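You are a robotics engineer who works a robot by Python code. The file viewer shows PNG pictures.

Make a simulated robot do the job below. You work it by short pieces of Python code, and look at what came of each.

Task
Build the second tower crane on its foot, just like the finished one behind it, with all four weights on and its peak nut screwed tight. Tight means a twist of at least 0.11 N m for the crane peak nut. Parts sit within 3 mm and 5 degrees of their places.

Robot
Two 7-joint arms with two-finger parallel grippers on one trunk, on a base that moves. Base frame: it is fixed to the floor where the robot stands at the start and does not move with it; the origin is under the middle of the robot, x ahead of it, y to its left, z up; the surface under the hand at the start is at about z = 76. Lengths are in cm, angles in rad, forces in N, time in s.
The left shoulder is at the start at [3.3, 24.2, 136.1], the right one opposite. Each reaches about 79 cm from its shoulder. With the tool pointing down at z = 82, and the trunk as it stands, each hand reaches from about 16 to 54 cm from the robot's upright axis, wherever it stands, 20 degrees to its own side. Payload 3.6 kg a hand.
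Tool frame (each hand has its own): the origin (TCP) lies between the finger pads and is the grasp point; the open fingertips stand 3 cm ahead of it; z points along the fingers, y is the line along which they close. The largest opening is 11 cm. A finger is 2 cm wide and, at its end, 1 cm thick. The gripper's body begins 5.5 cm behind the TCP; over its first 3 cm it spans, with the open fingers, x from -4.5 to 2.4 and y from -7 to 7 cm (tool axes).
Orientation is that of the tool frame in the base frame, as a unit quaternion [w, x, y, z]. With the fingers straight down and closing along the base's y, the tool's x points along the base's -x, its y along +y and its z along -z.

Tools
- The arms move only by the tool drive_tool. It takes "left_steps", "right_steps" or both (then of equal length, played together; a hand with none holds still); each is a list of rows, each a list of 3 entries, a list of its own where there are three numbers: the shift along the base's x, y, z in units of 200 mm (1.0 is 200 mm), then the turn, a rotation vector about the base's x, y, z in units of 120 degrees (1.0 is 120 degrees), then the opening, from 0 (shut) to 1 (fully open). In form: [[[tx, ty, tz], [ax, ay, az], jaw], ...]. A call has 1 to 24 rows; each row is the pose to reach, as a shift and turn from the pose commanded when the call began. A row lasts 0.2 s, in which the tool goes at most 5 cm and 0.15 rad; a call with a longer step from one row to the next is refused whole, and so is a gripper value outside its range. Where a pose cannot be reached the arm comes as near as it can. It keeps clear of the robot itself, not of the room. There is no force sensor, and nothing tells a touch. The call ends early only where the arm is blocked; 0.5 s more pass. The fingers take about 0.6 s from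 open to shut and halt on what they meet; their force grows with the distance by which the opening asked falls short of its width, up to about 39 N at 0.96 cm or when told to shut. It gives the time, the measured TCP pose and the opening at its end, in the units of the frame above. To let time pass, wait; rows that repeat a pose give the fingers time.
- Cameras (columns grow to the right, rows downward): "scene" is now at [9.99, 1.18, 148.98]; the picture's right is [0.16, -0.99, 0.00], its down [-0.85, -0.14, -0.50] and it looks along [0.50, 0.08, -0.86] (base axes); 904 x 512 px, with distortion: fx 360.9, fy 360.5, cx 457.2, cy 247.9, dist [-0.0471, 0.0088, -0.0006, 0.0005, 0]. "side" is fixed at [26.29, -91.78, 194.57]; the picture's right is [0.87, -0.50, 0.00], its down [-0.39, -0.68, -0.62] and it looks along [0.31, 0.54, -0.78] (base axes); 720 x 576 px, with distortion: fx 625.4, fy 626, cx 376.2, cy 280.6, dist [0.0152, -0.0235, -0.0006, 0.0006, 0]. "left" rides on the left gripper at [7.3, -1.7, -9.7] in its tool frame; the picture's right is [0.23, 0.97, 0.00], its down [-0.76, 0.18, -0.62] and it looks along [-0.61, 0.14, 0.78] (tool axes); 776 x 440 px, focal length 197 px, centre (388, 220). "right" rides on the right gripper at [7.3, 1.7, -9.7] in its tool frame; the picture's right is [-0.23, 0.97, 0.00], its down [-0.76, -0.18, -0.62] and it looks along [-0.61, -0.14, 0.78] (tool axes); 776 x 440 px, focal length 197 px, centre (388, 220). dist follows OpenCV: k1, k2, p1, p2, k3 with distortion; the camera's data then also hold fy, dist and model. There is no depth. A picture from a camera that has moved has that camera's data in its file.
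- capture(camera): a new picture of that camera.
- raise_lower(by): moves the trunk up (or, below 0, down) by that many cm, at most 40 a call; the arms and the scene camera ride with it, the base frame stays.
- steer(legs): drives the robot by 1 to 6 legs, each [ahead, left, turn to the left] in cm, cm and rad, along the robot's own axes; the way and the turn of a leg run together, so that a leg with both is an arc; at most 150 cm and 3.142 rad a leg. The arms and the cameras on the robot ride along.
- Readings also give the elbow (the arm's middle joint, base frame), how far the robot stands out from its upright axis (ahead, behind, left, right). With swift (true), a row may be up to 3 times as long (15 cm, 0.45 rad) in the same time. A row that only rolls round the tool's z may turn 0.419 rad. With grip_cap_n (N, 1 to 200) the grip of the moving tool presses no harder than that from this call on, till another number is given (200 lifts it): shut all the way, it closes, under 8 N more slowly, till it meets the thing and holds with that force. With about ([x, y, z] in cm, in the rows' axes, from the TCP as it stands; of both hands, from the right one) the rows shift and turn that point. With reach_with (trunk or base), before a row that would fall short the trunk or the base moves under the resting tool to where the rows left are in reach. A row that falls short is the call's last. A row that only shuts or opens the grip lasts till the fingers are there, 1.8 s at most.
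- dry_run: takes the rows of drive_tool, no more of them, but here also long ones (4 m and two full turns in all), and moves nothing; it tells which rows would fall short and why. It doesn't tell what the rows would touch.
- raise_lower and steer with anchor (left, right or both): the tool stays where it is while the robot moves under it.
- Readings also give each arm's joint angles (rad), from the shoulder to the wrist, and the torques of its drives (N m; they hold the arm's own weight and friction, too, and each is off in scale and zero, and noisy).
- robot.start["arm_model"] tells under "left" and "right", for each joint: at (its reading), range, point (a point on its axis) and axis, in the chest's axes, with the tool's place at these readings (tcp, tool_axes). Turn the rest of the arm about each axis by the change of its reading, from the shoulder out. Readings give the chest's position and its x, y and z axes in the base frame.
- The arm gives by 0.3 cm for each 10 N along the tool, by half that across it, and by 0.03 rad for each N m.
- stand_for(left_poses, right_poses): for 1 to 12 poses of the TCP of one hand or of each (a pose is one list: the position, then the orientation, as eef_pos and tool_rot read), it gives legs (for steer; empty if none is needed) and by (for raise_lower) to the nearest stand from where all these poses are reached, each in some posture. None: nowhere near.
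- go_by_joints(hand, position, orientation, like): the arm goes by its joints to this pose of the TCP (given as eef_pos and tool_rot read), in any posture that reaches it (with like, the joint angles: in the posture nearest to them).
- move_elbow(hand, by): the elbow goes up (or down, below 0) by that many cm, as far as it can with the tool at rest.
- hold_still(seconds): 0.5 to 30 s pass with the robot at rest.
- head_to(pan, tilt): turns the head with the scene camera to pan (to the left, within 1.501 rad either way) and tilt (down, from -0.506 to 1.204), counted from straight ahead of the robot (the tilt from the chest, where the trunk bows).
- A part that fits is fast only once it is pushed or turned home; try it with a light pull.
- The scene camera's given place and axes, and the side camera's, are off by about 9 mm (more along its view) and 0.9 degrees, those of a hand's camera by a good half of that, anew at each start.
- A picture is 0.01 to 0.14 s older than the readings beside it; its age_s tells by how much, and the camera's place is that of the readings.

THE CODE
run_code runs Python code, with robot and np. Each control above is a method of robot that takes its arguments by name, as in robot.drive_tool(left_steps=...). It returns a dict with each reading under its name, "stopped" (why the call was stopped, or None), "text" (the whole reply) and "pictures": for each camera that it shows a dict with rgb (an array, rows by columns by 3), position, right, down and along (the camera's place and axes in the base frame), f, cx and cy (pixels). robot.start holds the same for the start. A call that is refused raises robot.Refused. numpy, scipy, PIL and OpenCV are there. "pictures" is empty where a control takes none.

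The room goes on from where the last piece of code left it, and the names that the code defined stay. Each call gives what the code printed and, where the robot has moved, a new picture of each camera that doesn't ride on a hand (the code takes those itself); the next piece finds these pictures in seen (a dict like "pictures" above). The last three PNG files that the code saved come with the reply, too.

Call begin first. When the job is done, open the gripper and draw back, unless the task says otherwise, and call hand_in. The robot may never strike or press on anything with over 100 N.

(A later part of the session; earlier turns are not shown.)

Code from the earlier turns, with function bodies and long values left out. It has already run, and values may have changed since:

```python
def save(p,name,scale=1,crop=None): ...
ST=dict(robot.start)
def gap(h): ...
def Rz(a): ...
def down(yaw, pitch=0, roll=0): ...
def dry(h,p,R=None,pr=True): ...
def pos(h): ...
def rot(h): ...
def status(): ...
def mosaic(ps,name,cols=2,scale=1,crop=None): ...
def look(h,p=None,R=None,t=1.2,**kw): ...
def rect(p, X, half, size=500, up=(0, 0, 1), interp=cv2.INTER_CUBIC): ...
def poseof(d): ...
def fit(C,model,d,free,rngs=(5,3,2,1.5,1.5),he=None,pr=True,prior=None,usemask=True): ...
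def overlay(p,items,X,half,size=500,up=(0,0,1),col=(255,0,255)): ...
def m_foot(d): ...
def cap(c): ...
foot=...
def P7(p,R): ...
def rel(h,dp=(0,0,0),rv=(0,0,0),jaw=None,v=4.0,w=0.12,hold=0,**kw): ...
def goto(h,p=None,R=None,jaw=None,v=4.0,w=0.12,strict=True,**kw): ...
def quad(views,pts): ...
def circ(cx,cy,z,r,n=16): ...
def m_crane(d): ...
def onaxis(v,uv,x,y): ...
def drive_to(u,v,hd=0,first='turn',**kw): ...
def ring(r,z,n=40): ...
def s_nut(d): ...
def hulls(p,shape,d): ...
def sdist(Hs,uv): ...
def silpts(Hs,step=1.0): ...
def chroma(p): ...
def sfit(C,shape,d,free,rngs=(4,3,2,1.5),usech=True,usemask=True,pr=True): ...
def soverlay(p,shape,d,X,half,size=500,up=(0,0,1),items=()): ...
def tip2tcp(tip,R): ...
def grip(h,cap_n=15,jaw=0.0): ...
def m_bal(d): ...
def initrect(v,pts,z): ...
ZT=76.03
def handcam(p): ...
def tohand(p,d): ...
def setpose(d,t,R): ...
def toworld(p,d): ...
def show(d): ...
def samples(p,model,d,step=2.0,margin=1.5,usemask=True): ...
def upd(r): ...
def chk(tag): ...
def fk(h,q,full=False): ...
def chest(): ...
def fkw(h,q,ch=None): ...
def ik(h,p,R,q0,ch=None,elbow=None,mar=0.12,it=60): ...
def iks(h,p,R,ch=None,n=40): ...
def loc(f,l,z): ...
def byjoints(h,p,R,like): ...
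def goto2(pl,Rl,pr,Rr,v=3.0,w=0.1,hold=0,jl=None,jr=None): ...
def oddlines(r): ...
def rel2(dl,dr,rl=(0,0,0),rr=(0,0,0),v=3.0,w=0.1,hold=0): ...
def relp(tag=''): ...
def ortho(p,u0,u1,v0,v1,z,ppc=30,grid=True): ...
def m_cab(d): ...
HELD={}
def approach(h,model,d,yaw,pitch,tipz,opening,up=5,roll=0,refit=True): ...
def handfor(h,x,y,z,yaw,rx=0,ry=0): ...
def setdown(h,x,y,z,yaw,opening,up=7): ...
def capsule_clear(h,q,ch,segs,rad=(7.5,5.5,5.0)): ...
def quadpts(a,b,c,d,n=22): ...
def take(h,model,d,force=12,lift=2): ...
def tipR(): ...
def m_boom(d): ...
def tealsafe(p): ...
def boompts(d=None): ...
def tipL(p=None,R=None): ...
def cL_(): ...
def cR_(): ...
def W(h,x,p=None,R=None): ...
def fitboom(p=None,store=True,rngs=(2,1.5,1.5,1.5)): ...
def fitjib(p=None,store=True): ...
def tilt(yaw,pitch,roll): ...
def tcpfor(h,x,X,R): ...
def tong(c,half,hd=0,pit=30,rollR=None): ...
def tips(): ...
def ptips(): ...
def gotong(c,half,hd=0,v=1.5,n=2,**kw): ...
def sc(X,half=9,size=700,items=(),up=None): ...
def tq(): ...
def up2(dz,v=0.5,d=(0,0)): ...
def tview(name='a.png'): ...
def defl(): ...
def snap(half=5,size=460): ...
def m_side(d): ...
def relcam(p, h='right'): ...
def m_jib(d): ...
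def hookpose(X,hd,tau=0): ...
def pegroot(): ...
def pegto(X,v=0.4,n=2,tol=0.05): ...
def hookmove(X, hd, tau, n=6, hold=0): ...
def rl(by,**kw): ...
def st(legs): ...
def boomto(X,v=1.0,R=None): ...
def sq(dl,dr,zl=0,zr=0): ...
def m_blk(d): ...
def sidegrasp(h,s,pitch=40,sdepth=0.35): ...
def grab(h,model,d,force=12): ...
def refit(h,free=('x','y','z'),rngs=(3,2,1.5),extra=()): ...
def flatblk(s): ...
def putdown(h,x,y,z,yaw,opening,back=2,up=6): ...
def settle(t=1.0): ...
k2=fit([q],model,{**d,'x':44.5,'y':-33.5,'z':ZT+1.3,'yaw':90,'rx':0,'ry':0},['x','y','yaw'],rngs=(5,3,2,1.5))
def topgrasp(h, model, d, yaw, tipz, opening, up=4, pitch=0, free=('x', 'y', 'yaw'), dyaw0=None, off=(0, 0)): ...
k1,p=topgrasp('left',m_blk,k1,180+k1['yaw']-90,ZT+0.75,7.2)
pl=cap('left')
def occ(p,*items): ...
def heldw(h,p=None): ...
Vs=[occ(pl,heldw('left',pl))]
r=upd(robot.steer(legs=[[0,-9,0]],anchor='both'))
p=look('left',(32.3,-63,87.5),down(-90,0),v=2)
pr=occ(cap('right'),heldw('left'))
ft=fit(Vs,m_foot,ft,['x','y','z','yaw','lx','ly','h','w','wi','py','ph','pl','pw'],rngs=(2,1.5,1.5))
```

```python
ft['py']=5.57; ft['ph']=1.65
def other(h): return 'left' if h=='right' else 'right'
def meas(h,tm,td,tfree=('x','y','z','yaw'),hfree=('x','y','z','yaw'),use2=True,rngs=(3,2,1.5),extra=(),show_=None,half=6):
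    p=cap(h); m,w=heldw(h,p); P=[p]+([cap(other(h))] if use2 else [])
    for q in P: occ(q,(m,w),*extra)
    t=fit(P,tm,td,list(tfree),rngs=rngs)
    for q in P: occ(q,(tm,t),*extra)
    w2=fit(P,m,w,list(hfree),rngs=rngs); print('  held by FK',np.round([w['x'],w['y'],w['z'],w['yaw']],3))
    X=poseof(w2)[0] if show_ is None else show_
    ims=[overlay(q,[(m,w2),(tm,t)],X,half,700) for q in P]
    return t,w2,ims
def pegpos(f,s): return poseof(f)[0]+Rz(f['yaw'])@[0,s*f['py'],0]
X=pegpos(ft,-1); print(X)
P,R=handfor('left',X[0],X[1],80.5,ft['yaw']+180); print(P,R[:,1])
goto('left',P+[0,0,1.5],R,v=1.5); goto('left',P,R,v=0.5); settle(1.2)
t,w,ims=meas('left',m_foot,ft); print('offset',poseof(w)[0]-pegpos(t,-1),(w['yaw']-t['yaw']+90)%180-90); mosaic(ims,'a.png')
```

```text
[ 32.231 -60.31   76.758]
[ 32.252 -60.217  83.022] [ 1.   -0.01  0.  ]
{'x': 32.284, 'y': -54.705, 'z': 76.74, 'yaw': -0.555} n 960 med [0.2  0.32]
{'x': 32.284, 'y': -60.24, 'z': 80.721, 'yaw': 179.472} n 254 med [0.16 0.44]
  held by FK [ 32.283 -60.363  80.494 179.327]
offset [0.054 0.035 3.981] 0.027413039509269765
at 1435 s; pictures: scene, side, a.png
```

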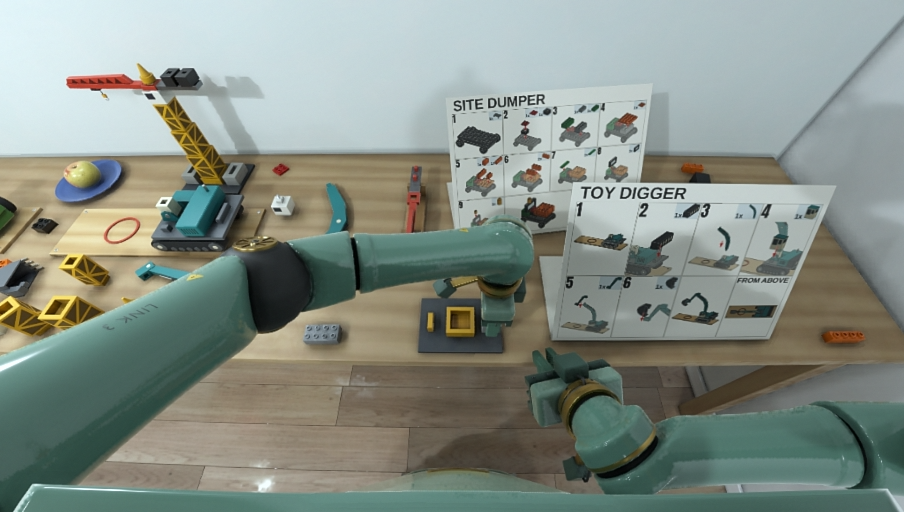

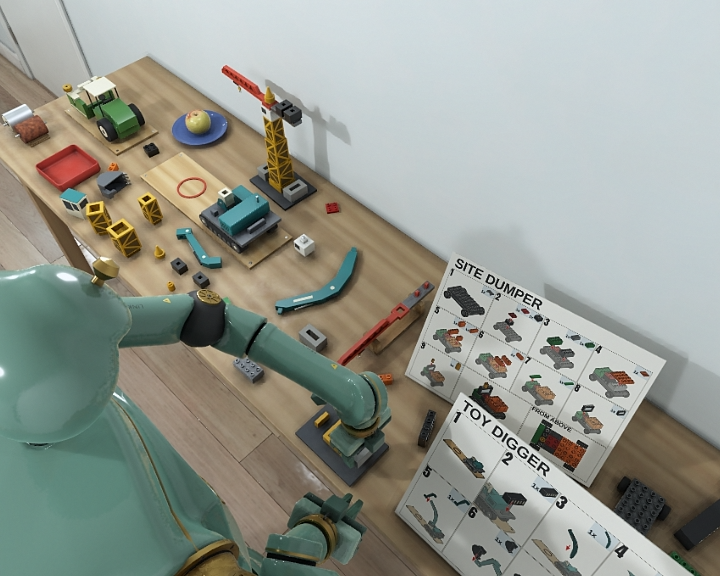

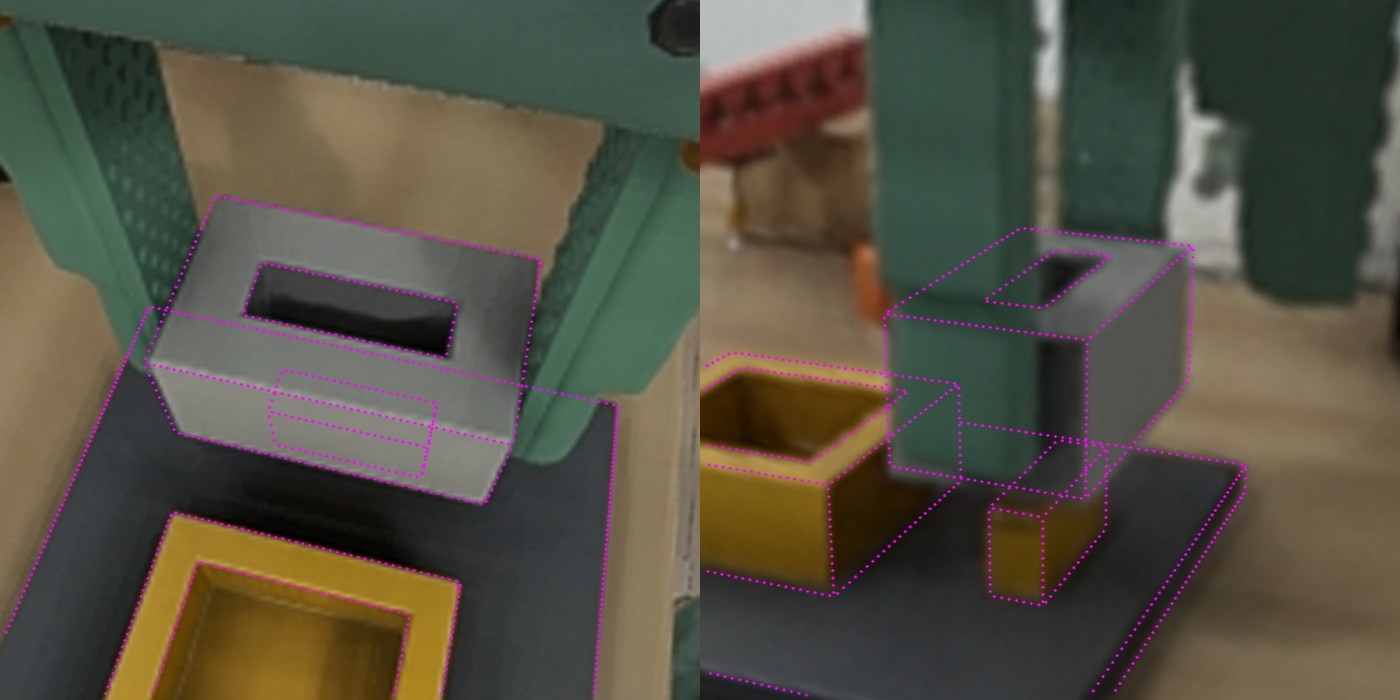

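```python
def step(h,dz,tm,td,X,v=0.2,dxy=(0,0),**kw):
    z0=pos(h)[2]; rel(h,(dxy[0],dxy[1],dz),v=v); settle(1.0)
    t,w,ims=meas(h,tm,td,**kw); print('  moved',round(pos(h)[2]-z0,2),'offset',poseof(w)[0]-X(t),'gap',gap(h)); return t,w,ims
t,w,i1=step('left',-1.0,m_foot,ft,lambda t:pegpos(t,-1),dxy=(-0.04,0.02))
t,w,i2=step('left',-0.6,m_foot,ft,lambda t:pegpos(t,-1))
mosaic(i1+i2,'a.png')
```

```text
{'x': 32.311, 'y': -54.699, 'z': 76.728, 'yaw': -0.536} n 969 med [0.21 0.34]
{'x': 32.246, 'y': -60.247, 'z': 79.708, 'yaw': 179.539} n 252 med [0.14 0.45]
  held by FK [ 32.252 -60.375  79.474 179.403]
  moved -0.97 offset [-0.014  0.022  2.98 ] gap 5.57
{'x': 32.334, 'y': -54.733, 'z': 76.665, 'yaw': -0.479} n 984 med [0.16 0.52]
{'x': 32.231, 'y': -60.263, 'z': 79.057, 'yaw': 179.522} n 254 med [0.14 0.44]
  held by FK [ 32.278 -60.41   78.784 179.382]
  moved -0.69 offset [-0.056  0.041  2.392] gap 5.57
at 1440 s; pictures: scene, side, a.png
```

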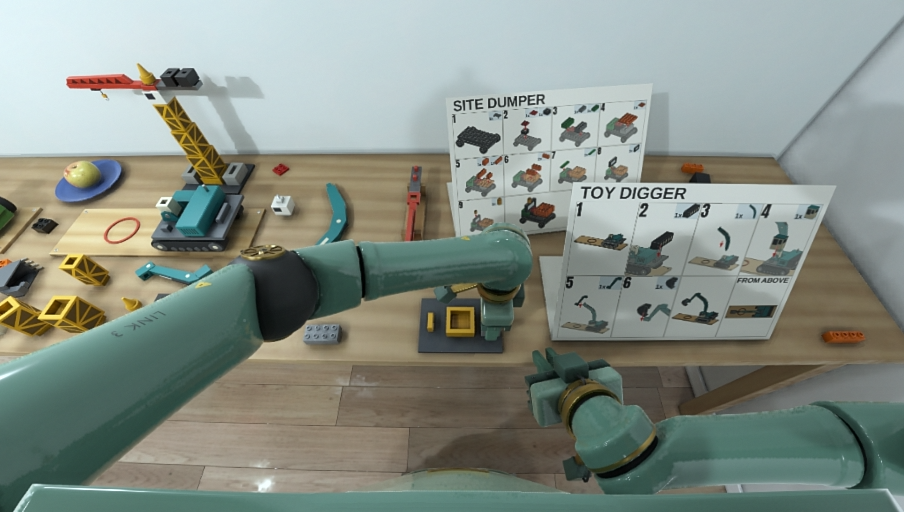

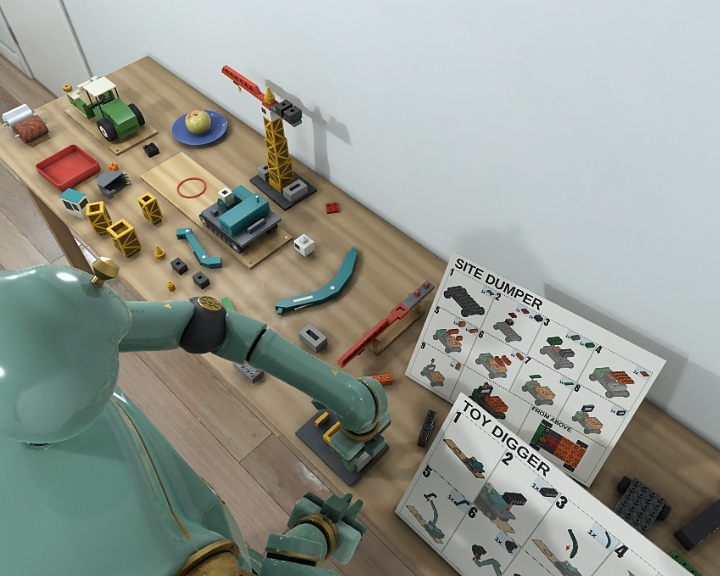

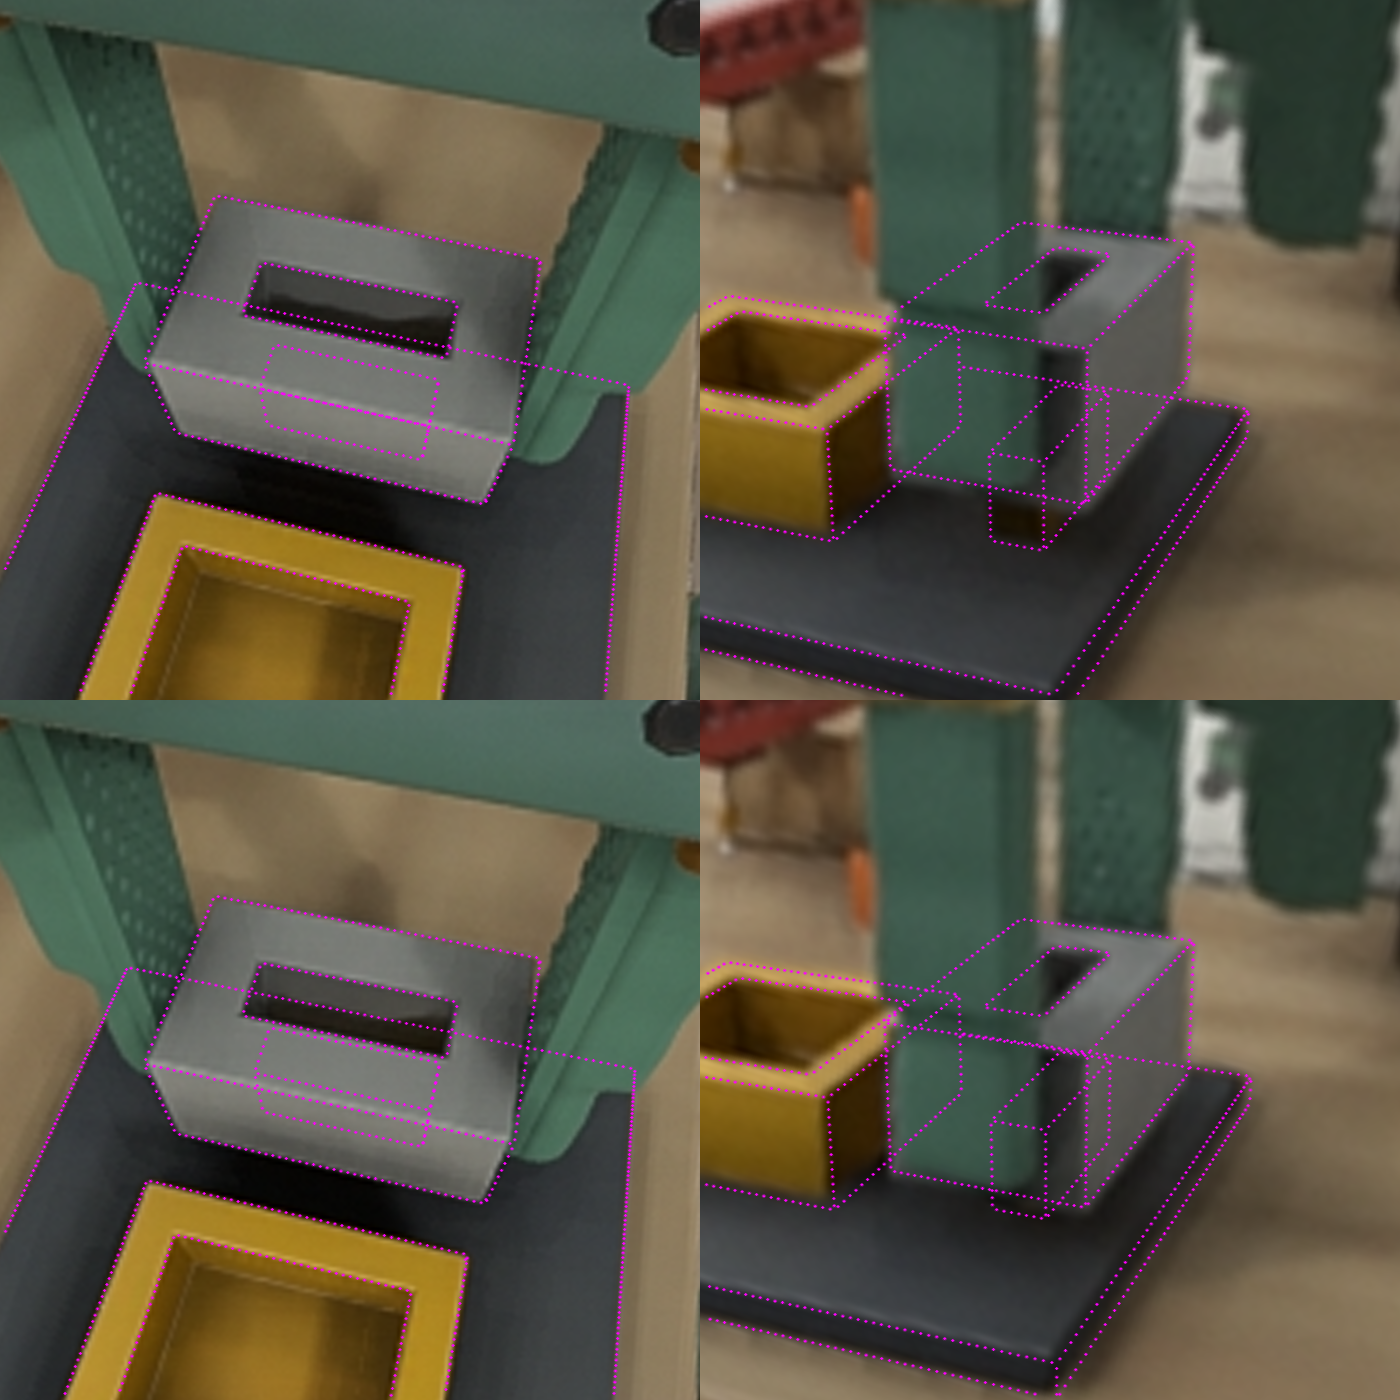

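```python
def tau(h): return np.array(ST[h+'_joint torques'],float)
def force(h,t0):
    q=np.array(ST[h+'_joint angles']); pp,RR,pts,ax=fkw(h,q); J=np.r_[np.cross(ax,(pp-pts)/100).T,ax.T]
    Wt=np.array([1,1,1,1,3,3,3.]); A=J[:3].T*Wt[:,None]
    return np.round(np.linalg.lstsq(A,(tau(h)-t0)*Wt,rcond=None)[0],1)
t0=tau('left'); print(t0)
for dz in(-0.5,-0.3,-0.3):
    t,w,i2=step('left',dz,m_foot,ft,lambda t:pegpos(t,-1)); print('F',force('left',t0),tau('left')-t0)
mosaic(i2,'a.png')
```

```text
[13.53 -4.58  4.38  2.57 -0.08  0.01  0.08]
{'x': 32.275, 'y': -54.707, 'z': 76.728, 'yaw': -0.454} n 1015 med [0.23 0.3 ]
{'x': 32.179, 'y': -60.267, 'z': 78.554, 'yaw': 179.51} n 252 med [0.17 0.22]
  held by FK [ 32.228 -60.393  78.318 179.362]
  moved -0.48 offset [-0.051  0.009  1.826] gap 5.57
F [-0.1  0.1  0.2] [-0.23  0.17  0.46  0.19  0.    0.    0.03]
{'x': 32.376, 'y': -54.737, 'z': 76.729, 'yaw': -0.521} n 1021 med [0.26 0.58]
{'x': 32.242, 'y': -60.299, 'z': 78.38, 'yaw': 179.459} n 247 med [0.15 0.49]
  held by FK [ 32.324 -60.427  78.14  179.36 ]
  moved -0.2 offset [-0.084  0.008  1.651] gap 5.57
F [ 0.3 -0.2 -1.6] [-0.36  0.47 -0.32 -0.1  -0.02  0.07  0.01]
{'x': 32.27, 'y': -54.721, 'z': 76.751, 'yaw': -0.524} n 1033 med [0.21 0.38]
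{'x': 32.15, 'y': -60.286, 'z': 78.351, 'yaw': 179.48} n 250 med [0.15 0.34]
  held by FK [ 32.229 -60.412  78.114 179.351]
  moved -0.01 offset [-0.069  0.005  1.6  ] gap 5.57
F [ 1.6 -1.7 -7.3] [-2.05  0.87 -0.68 -0.62 -0.22  0.26  0.05]
at 1445 s; pictures: scene, side, a.png
```

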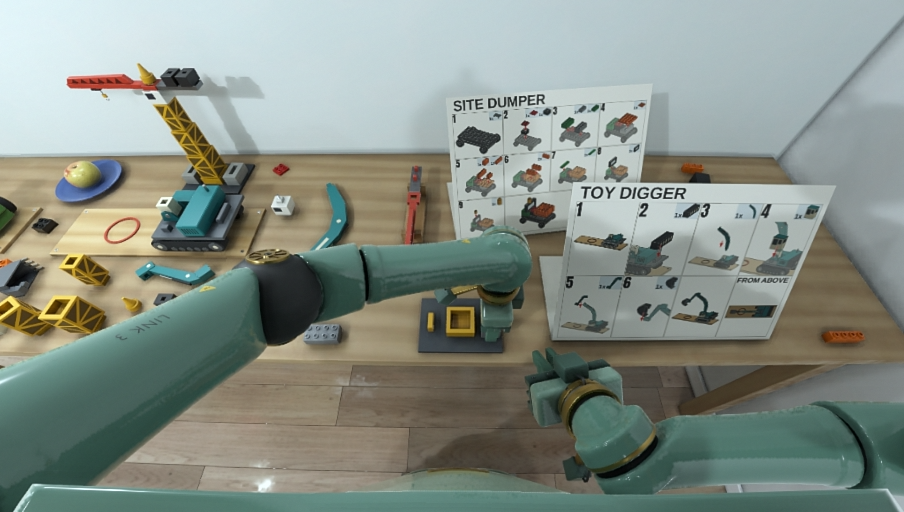

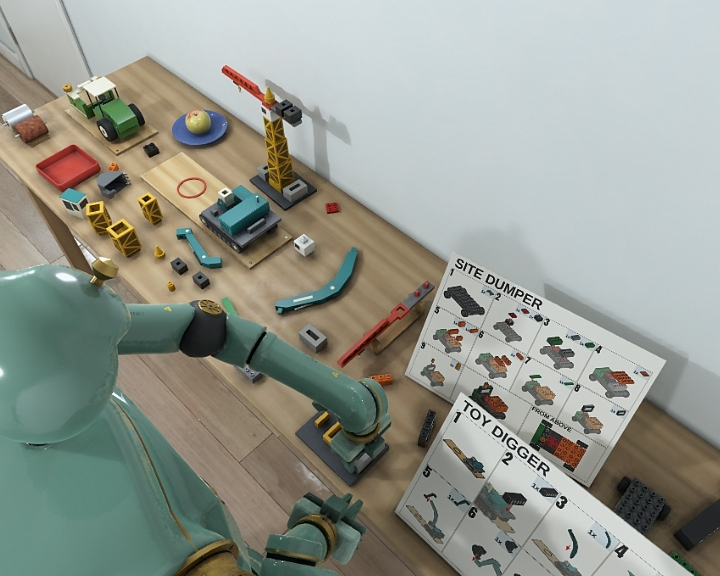

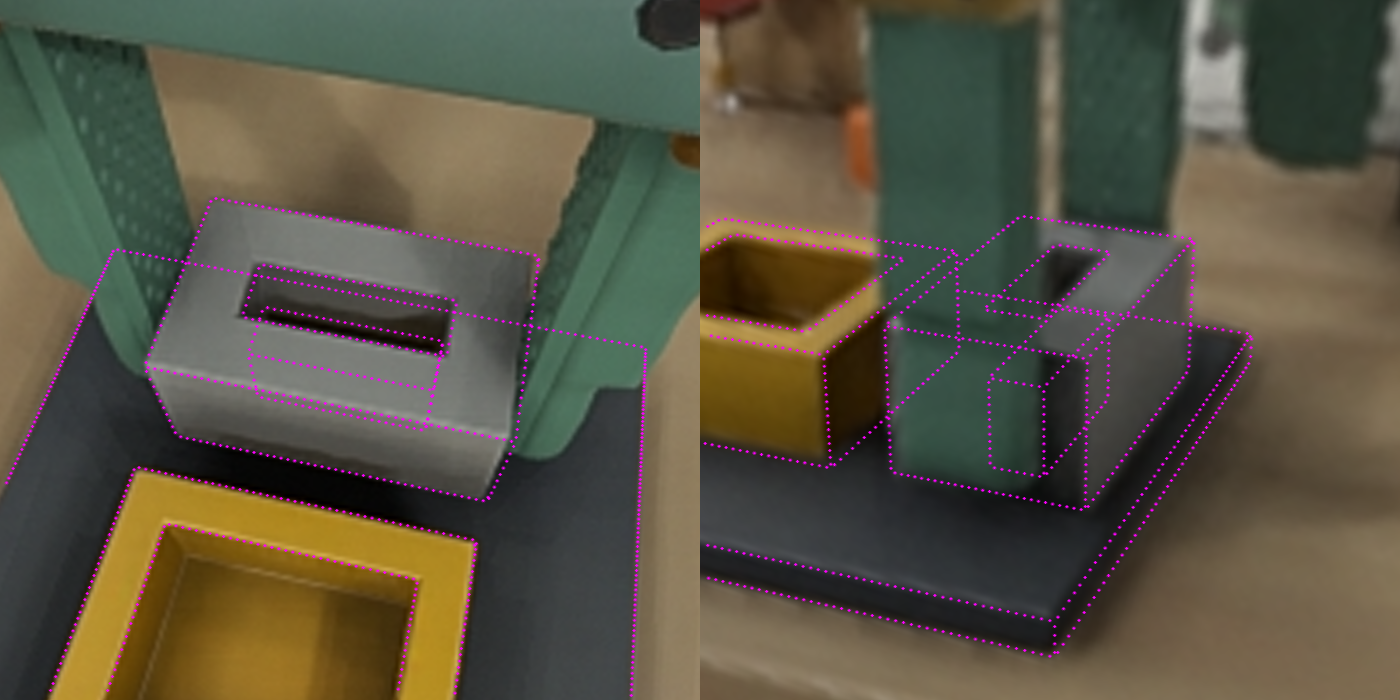

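```python
rel('left',(0,0,0),grip_cap_n=25,hold=2); settle(0.6); print(gap('left'),force('left',t0))
for dz in(-0.25,-0.25):
    t,w,i2=step('left',dz,m_foot,ft,lambda t:pegpos(t,-1)); print('F',force('left',t0))
mosaic(i2,'a.png')
```

```text
5.56 [ 1.4 -2.  -7. ]
{'x': 32.264, 'y': -54.721, 'z': 76.706, 'yaw': -0.441} n 1026 med [0.28 0.34]
{'x': 32.175, 'y': -60.313, 'z': 78.303, 'yaw': 179.606} n 252 med [0.16 0.32]
  held by FK [ 32.236 -60.415  78.114 179.462]
  moved 0.0 offset [-0.046 -0.023  1.597] gap 5.56
F [  0.7  -3.3 -15.1]
{'x': 32.269, 'y': -54.719, 'z': 76.706, 'yaw': -0.474} n 1028 med [0.28 0.33]
{'x': 32.187, 'y': -60.314, 'z': 78.301, 'yaw': 179.607} n 250 med [0.16 0.34]
  held by FK [ 32.242 -60.416  78.113 179.474]
  moved 0.0 offset [-0.036 -0.025  1.595] gap 5.56
F [  1.7  -4.5 -19.8]
at 1450 s; pictures: scene, side, a.png
```

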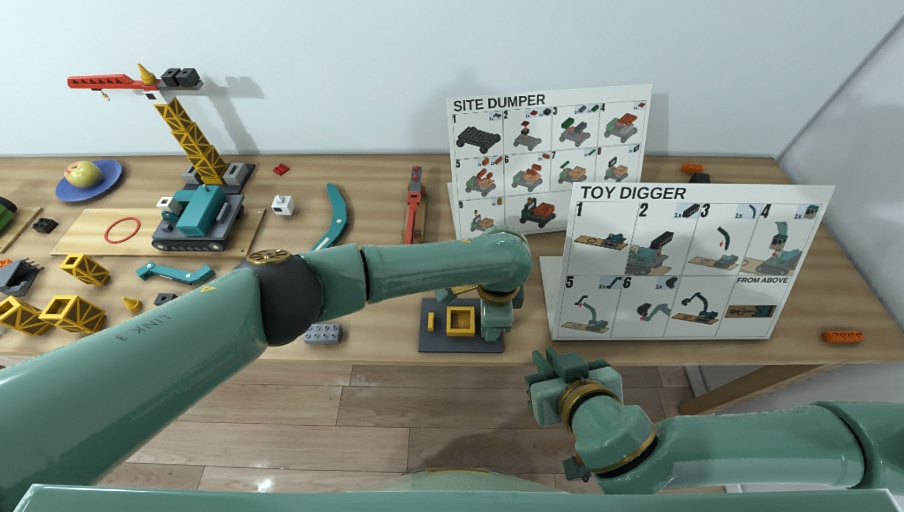

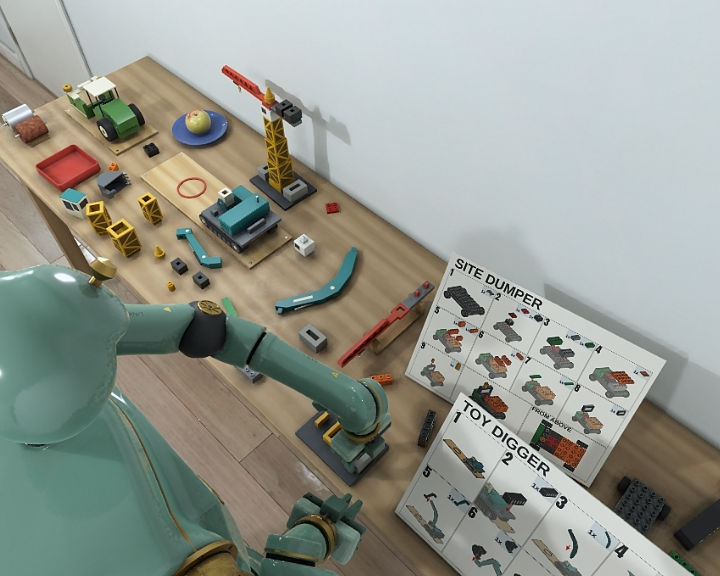

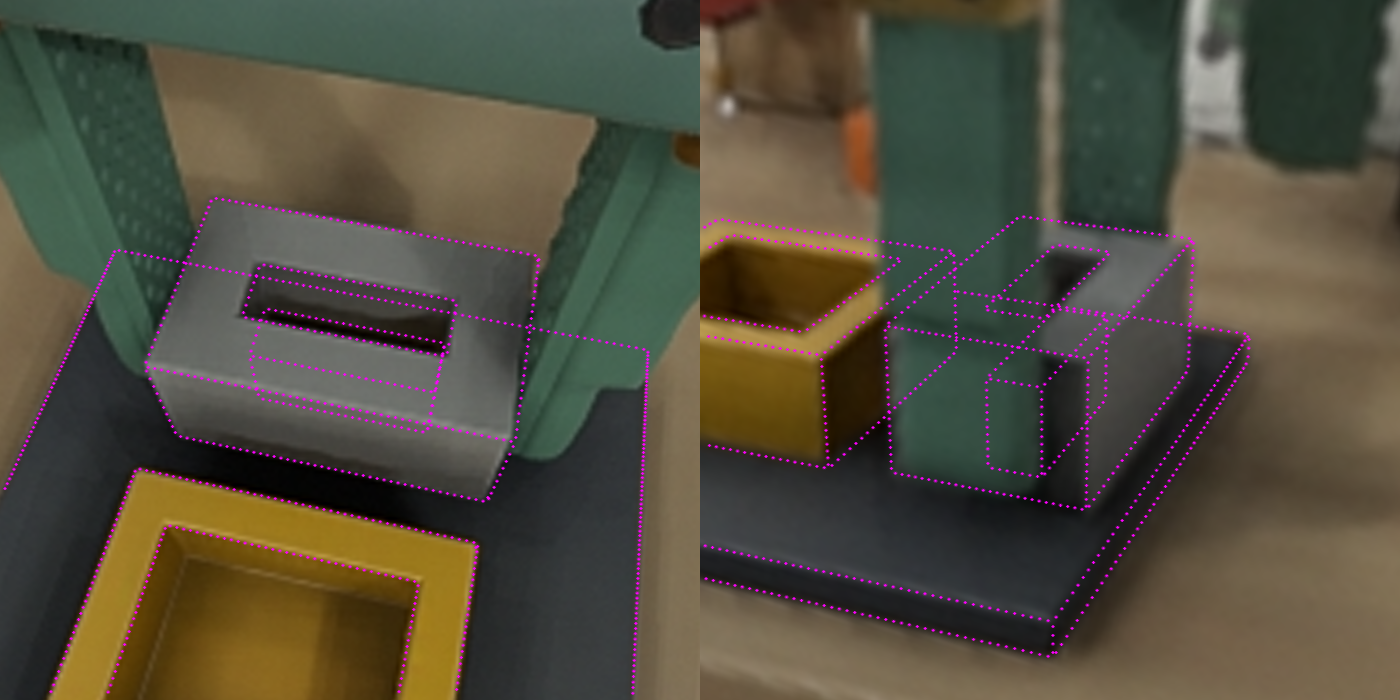

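```python
rel('left',(0,0,0.75),v=0.25); settle(0.8); print(pos('left'),force('left',t0)); 
for dz in(0.2,0.15,0.15):
    t,w,i2=step('left',dz,m_foot,ft,lambda t:pegpos(t,-1),tfree=('x','y','z','yaw')); print('F',force('left',t0))
mosaic(i2,'a.png')
```

```text
[ 32.312 -60.333  80.57 ] [ 0.2 -0.7 -0. ]
{'x': 32.228, 'y': -54.742, 'z': 76.743, 'yaw': -0.446} n 1012 med [0.25 0.44]
{'x': 32.229, 'y': -60.319, 'z': 78.505, 'yaw': 179.621} n 258 med [0.17 0.3 ]
  held by FK [ 32.217 -60.428  78.299 179.394]
  moved 0.17 offset [ 0.045 -0.007  1.762] gap 5.56
F [ 1.1 -0.4  0.5]
{'x': 32.305, 'y': -54.722, 'z': 76.701, 'yaw': -0.418} n 1000 med [0.33 0.4 ]
{'x': 32.298, 'y': -60.316, 'z': 78.606, 'yaw': 179.556} n 260 med [0.15 0.28]
  held by FK [ 32.288 -60.444  78.366 179.358]
  moved 0.15 offset [ 0.034 -0.023  1.905] gap 5.56
F [ 1.1 -0.6  0.4]
{'x': 32.365, 'y': -54.697, 'z': 76.672, 'yaw': -0.429} n 994 med [0.29 0.38]
{'x': 32.364, 'y': -60.292, 'z': 78.714, 'yaw': 179.607} n 256 med [0.15 0.28]
  held by FK [ 32.353 -60.417  78.481 179.389]
  moved 0.08 offset [ 0.04  -0.025  2.042] gap 5.56
F [ 0.8 -0.2  0.1]
at 1456 s; pictures: scene, side, a.png
```

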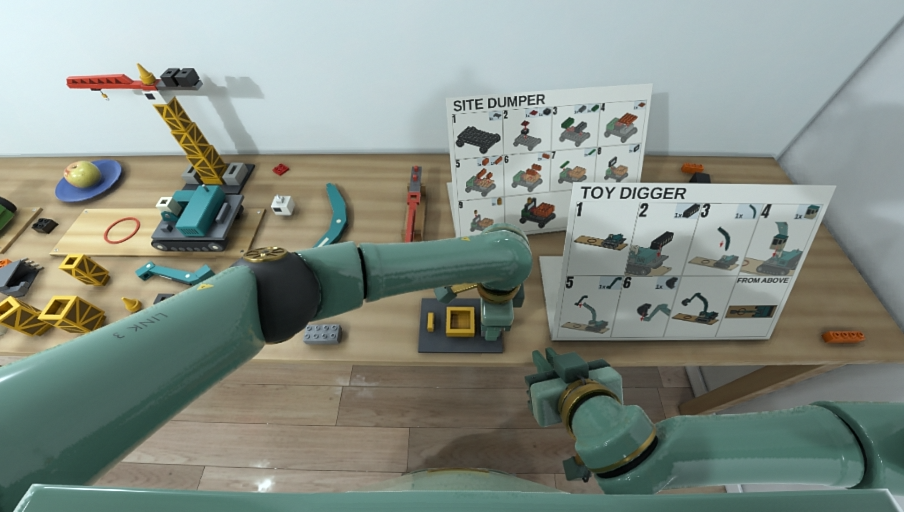

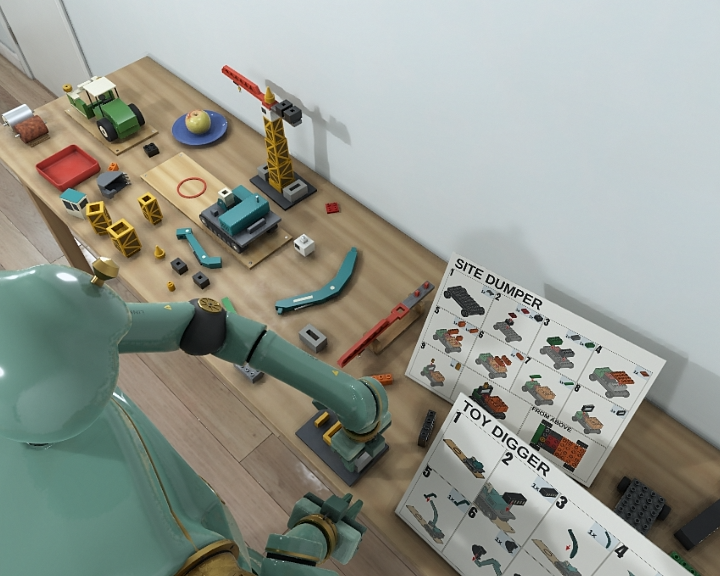

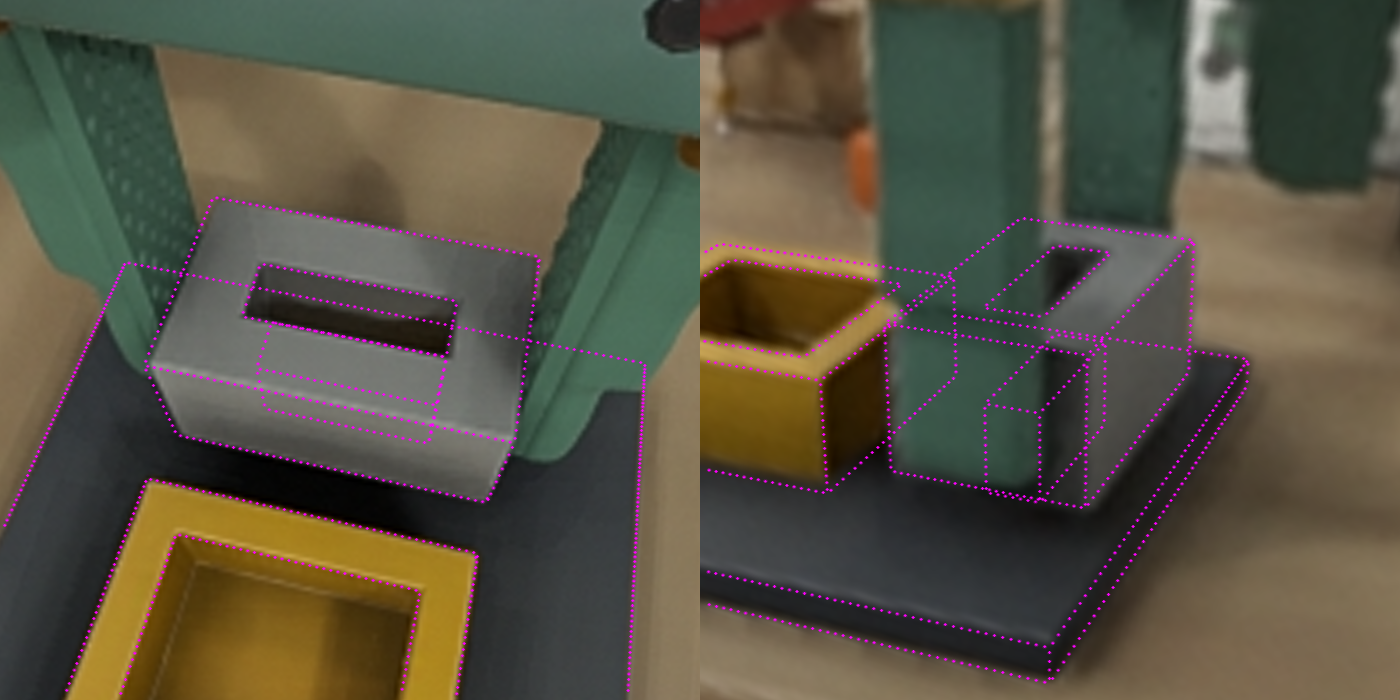

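```python
rel('left',(0,0,-0.5),v=0.2); settle(0.6); print(force('left',t0)); rel('left',jaw=7.0/11,hold=3); settle(0.5); rel('left',(0,0,7),v=1.5)
hb1=HELD.pop('left')
dry('right',(22.5,-70,81),down(40,68))
pr=look('right',(22.5,-70,81),down(40,68),v=2); print(pr['position']); pl=cap('left')
w0={**k1,'x':32.23,'y':-60.3,'z':78.1,'yaw':179.5}
occ(pr,(m_blk,w0)); occ(pl,(m_blk,w0)); t=fit([pl,pr],m_foot,ft,['x','y','z','yaw'],rngs=(3,2,1.5))
occ(pr,(m_foot,t)); occ(pl,(m_foot,t)); w=fit([pl,pr],m_blk,w0,['x','y','z','yaw'],rngs=(3,2,1.5)); print(poseof(w)[0]-pegpos(t,-1))
mosaic([rect(pr,(32.2,-58,78),7,1300)['rgb'][400:900],overlay(pr,[(m_foot,t),(m_blk,w)],(32.2,-58,78),7,1300)[400:900]],'a.png',cols=1)
```

```text
[-0.4 -0.3  0.9]
every row is in reach
[ 13.076 -76.127  77.476]
{'x': 32.31, 'y': -54.674, 'z': 76.728, 'yaw': -0.461} n 660 med [0.17 0.47]
{'x': 32.276, 'y': -60.288, 'z': 78.282, 'yaw': 179.459} n 235 med [0.14 0.23]
[ 0.011 -0.044  1.554]
at 1463 s; pictures: scene, side, a.png
```

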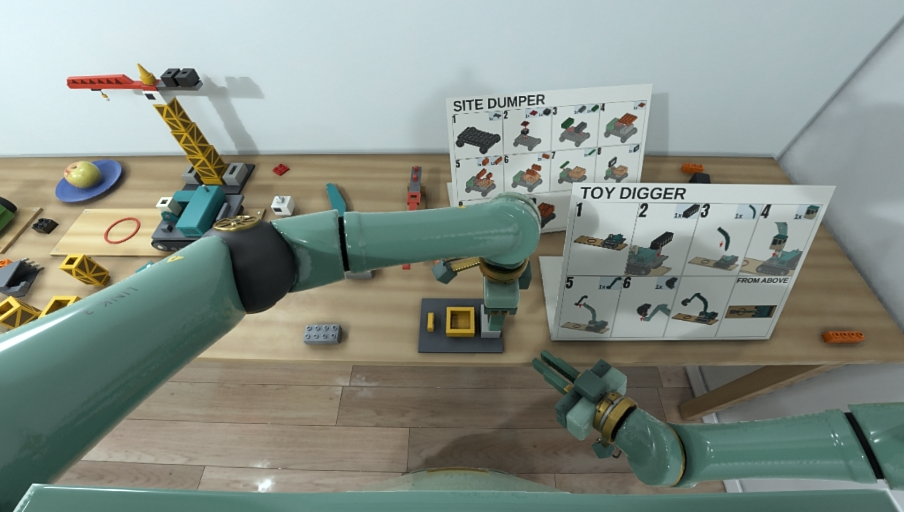

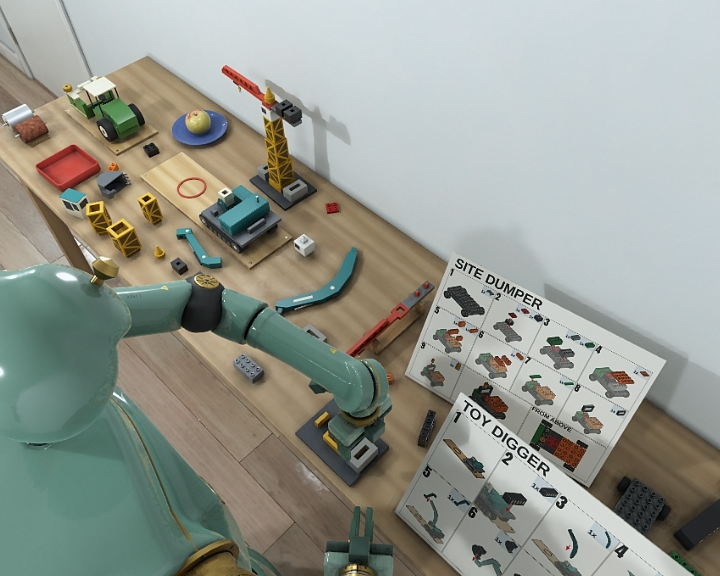

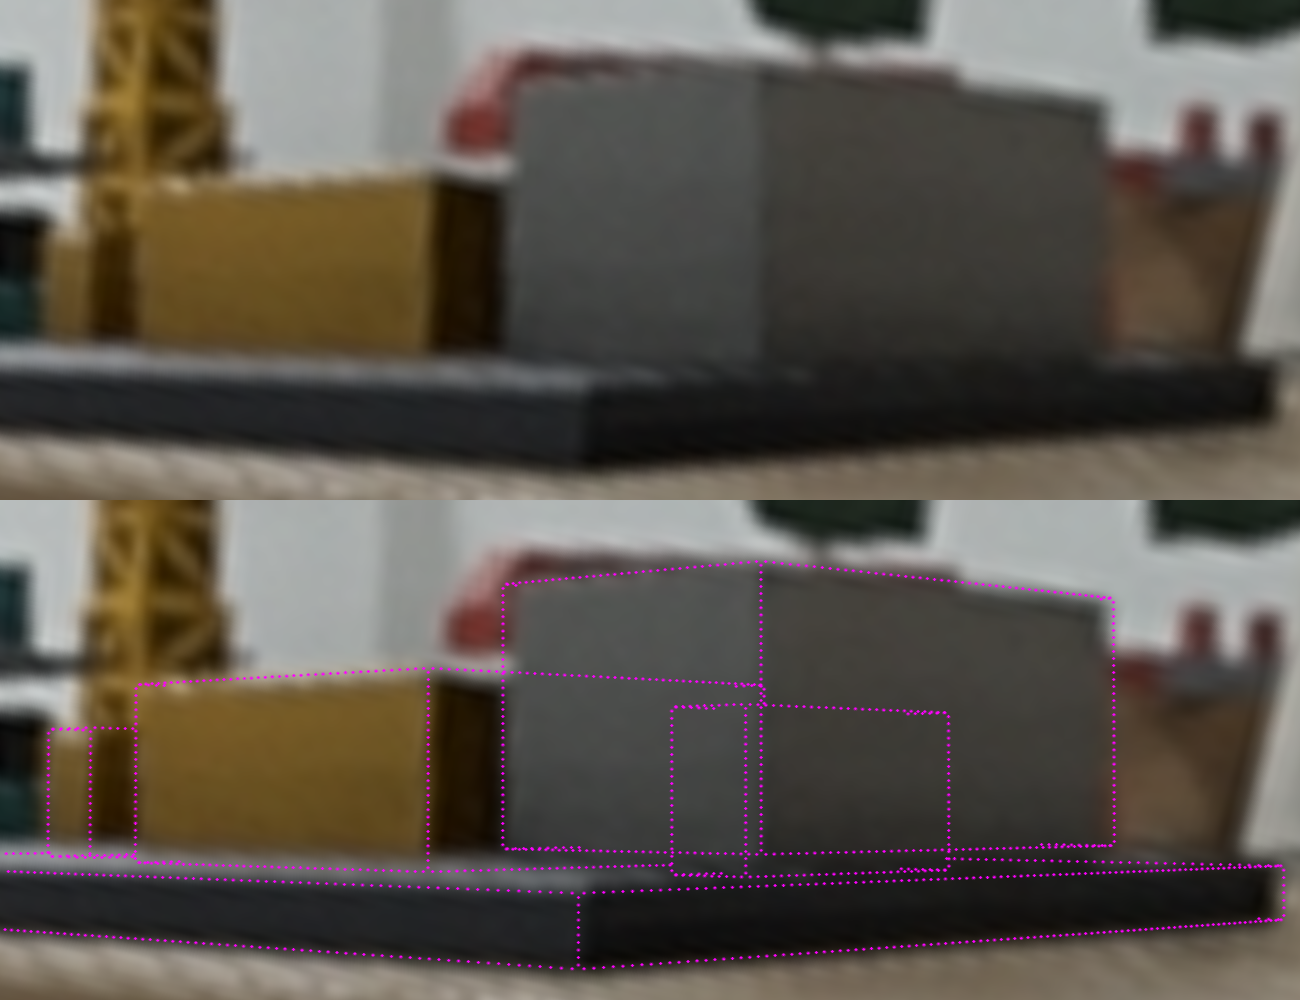

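```python
ft={**t,'z':76.86,'t':0.8,'h':1.95,'ph':1.5}; B1=w
goto('right',(21,-70,88),down(15,42),v=2.5)
goto('left',(36,-45,90),down(-90,0),v=3); goto('left',(40,-34,90),down(-135,0),v=3)
r=upd(robot.steer(legs=[[4,3,0]],anchor='right')); print(oddlines(r),r['stopped']); status()
goto('left',(44.4,-33.4,87),down(180,0),v=2.5)
k2,p=topgrasp('left',m_blk,k2,180+k2['yaw']-90,ZT+0.75,7.2)
save(overlay(p,[(m_blk,k2)],poseof(k2)[0],7,600),'a.png')
```

```text
[] None
t 1470.7 robot [ -4.594 -51.351   0.246] chest [ -1.697 -51.452 128.58 ] travel [-39.9, 36.4]
left [ 44.124 -30.901  89.83 ] z [-0.005  0.005 -1.   ] y [ 0.713 -0.701 -0.007] gap 6.95 elbow [ 24.056 -11.475 115.47 ] q [1.126, 0.625, -1.417, 1.482, 1.667, -1.66, -0.984]
right [ 20.938 -69.969  87.94 ] z [ 0.647  0.176 -0.742] y [-0.261  0.965  0.001] gap 1.05 elbow [   7.755 -100.844  111.55 ] q [0.539, 1.023, -1.749, 2.382, -0.019, -1.459, 1.972]
{'x': 44.427, 'y': -33.473, 'yaw': 90.011} n 187 med [0.23]
{'x': 44.354, 'y': -33.506, 'yaw': 89.844} n 233 med [0.28]
offset [-0.12   0.021  2.508] yaw err 0.51
at 1478 s; pictures: scene, side, a.png
```

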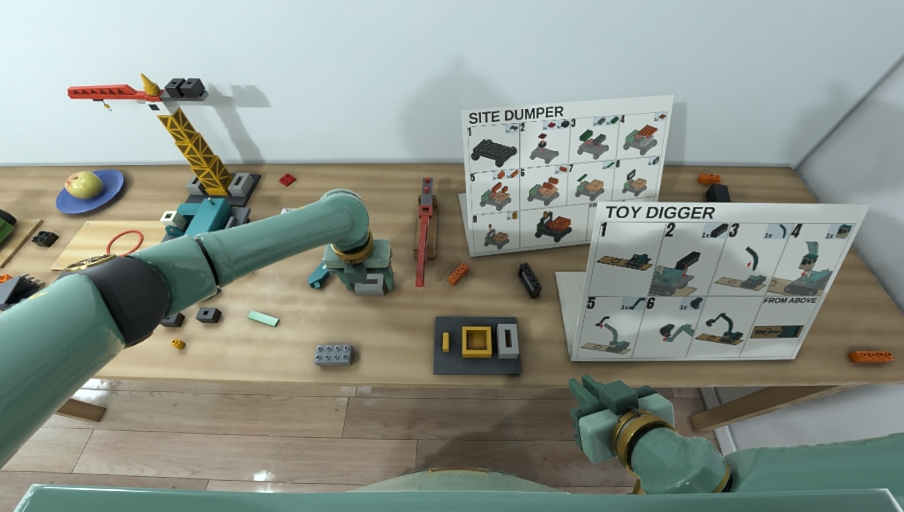

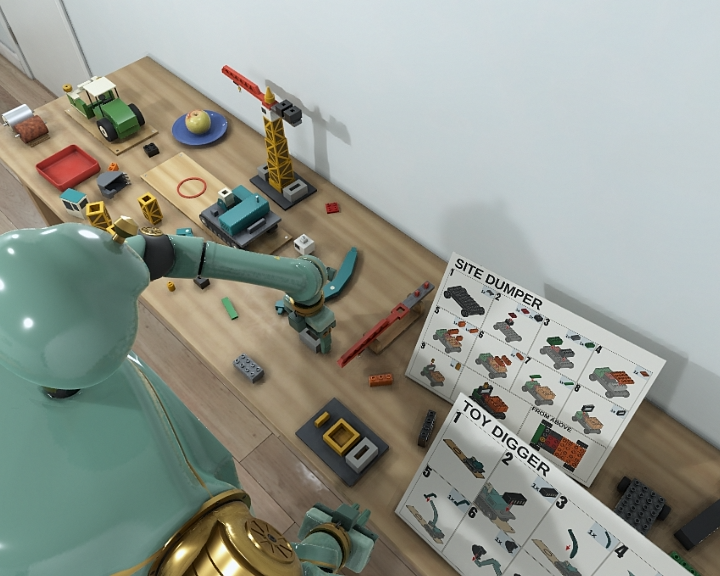

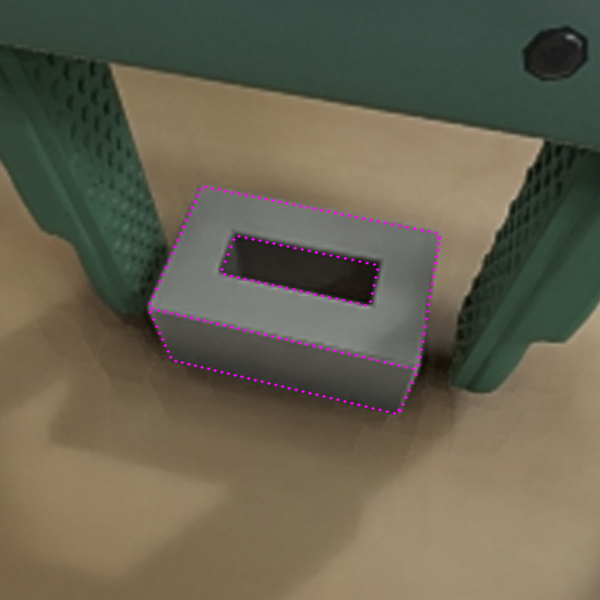

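```python
grab('left',m_blk,k2); rel('left',(0,0,1.5),v=0.7); settle(0.8); p=refit('left',('x','y','yaw')); print(gap('left'))
goto('left',(42,-33,87),None,v=2); goto('left',(38,-36,87),down(-135,0),v=2,w=0.1); goto('left',(34,-42,86),down(-90,0),v=2,w=0.1)
X=pegpos(ft,1); P,R=handfor('left',X[0],X[1],80.4,ft['yaw']+180); print(P,R[:,1])
goto('left',P+[0,0,2],R,v=1.5); goto('right',(21.5,-63,88),down(15,42),v=2); goto('left',P,R,v=0.5); settle(1.2)
t,w,ims=meas('left',m_foot,ft,extra=[(m_blk,B1)]); print('offset',poseof(w)[0]-pegpos(t,1),(w['yaw']-t['yaw']+90)%180-90); mosaic(ims,'a.png')
```

```text
gap 5.58
{'x': 0.119, 'y': 0.0, 'z': -2.439, 'yaw': -90.0, 'rx': -0.0, 'ry': -0.186}
{'x': 0.128, 'y': -0.008, 'yaw': -89.593} n 207 med [0.39]
5.58
[ 32.364 -48.984  82.839] [ 1.    -0.015  0.   ]
{'x': 32.271, 'y': -54.696, 'z': 76.866, 'yaw': -0.489} n 636 med [0.3  0.41]
{'x': 32.38, 'y': -49.067, 'z': 80.697, 'yaw': 179.376} n 267 med [0.29 0.17]
  held by FK [ 32.418 -49.158  80.55  179.594]
offset [0.062 0.059 3.831] -0.13575743883450286
at 1493 s; pictures: scene, side, a.png
```

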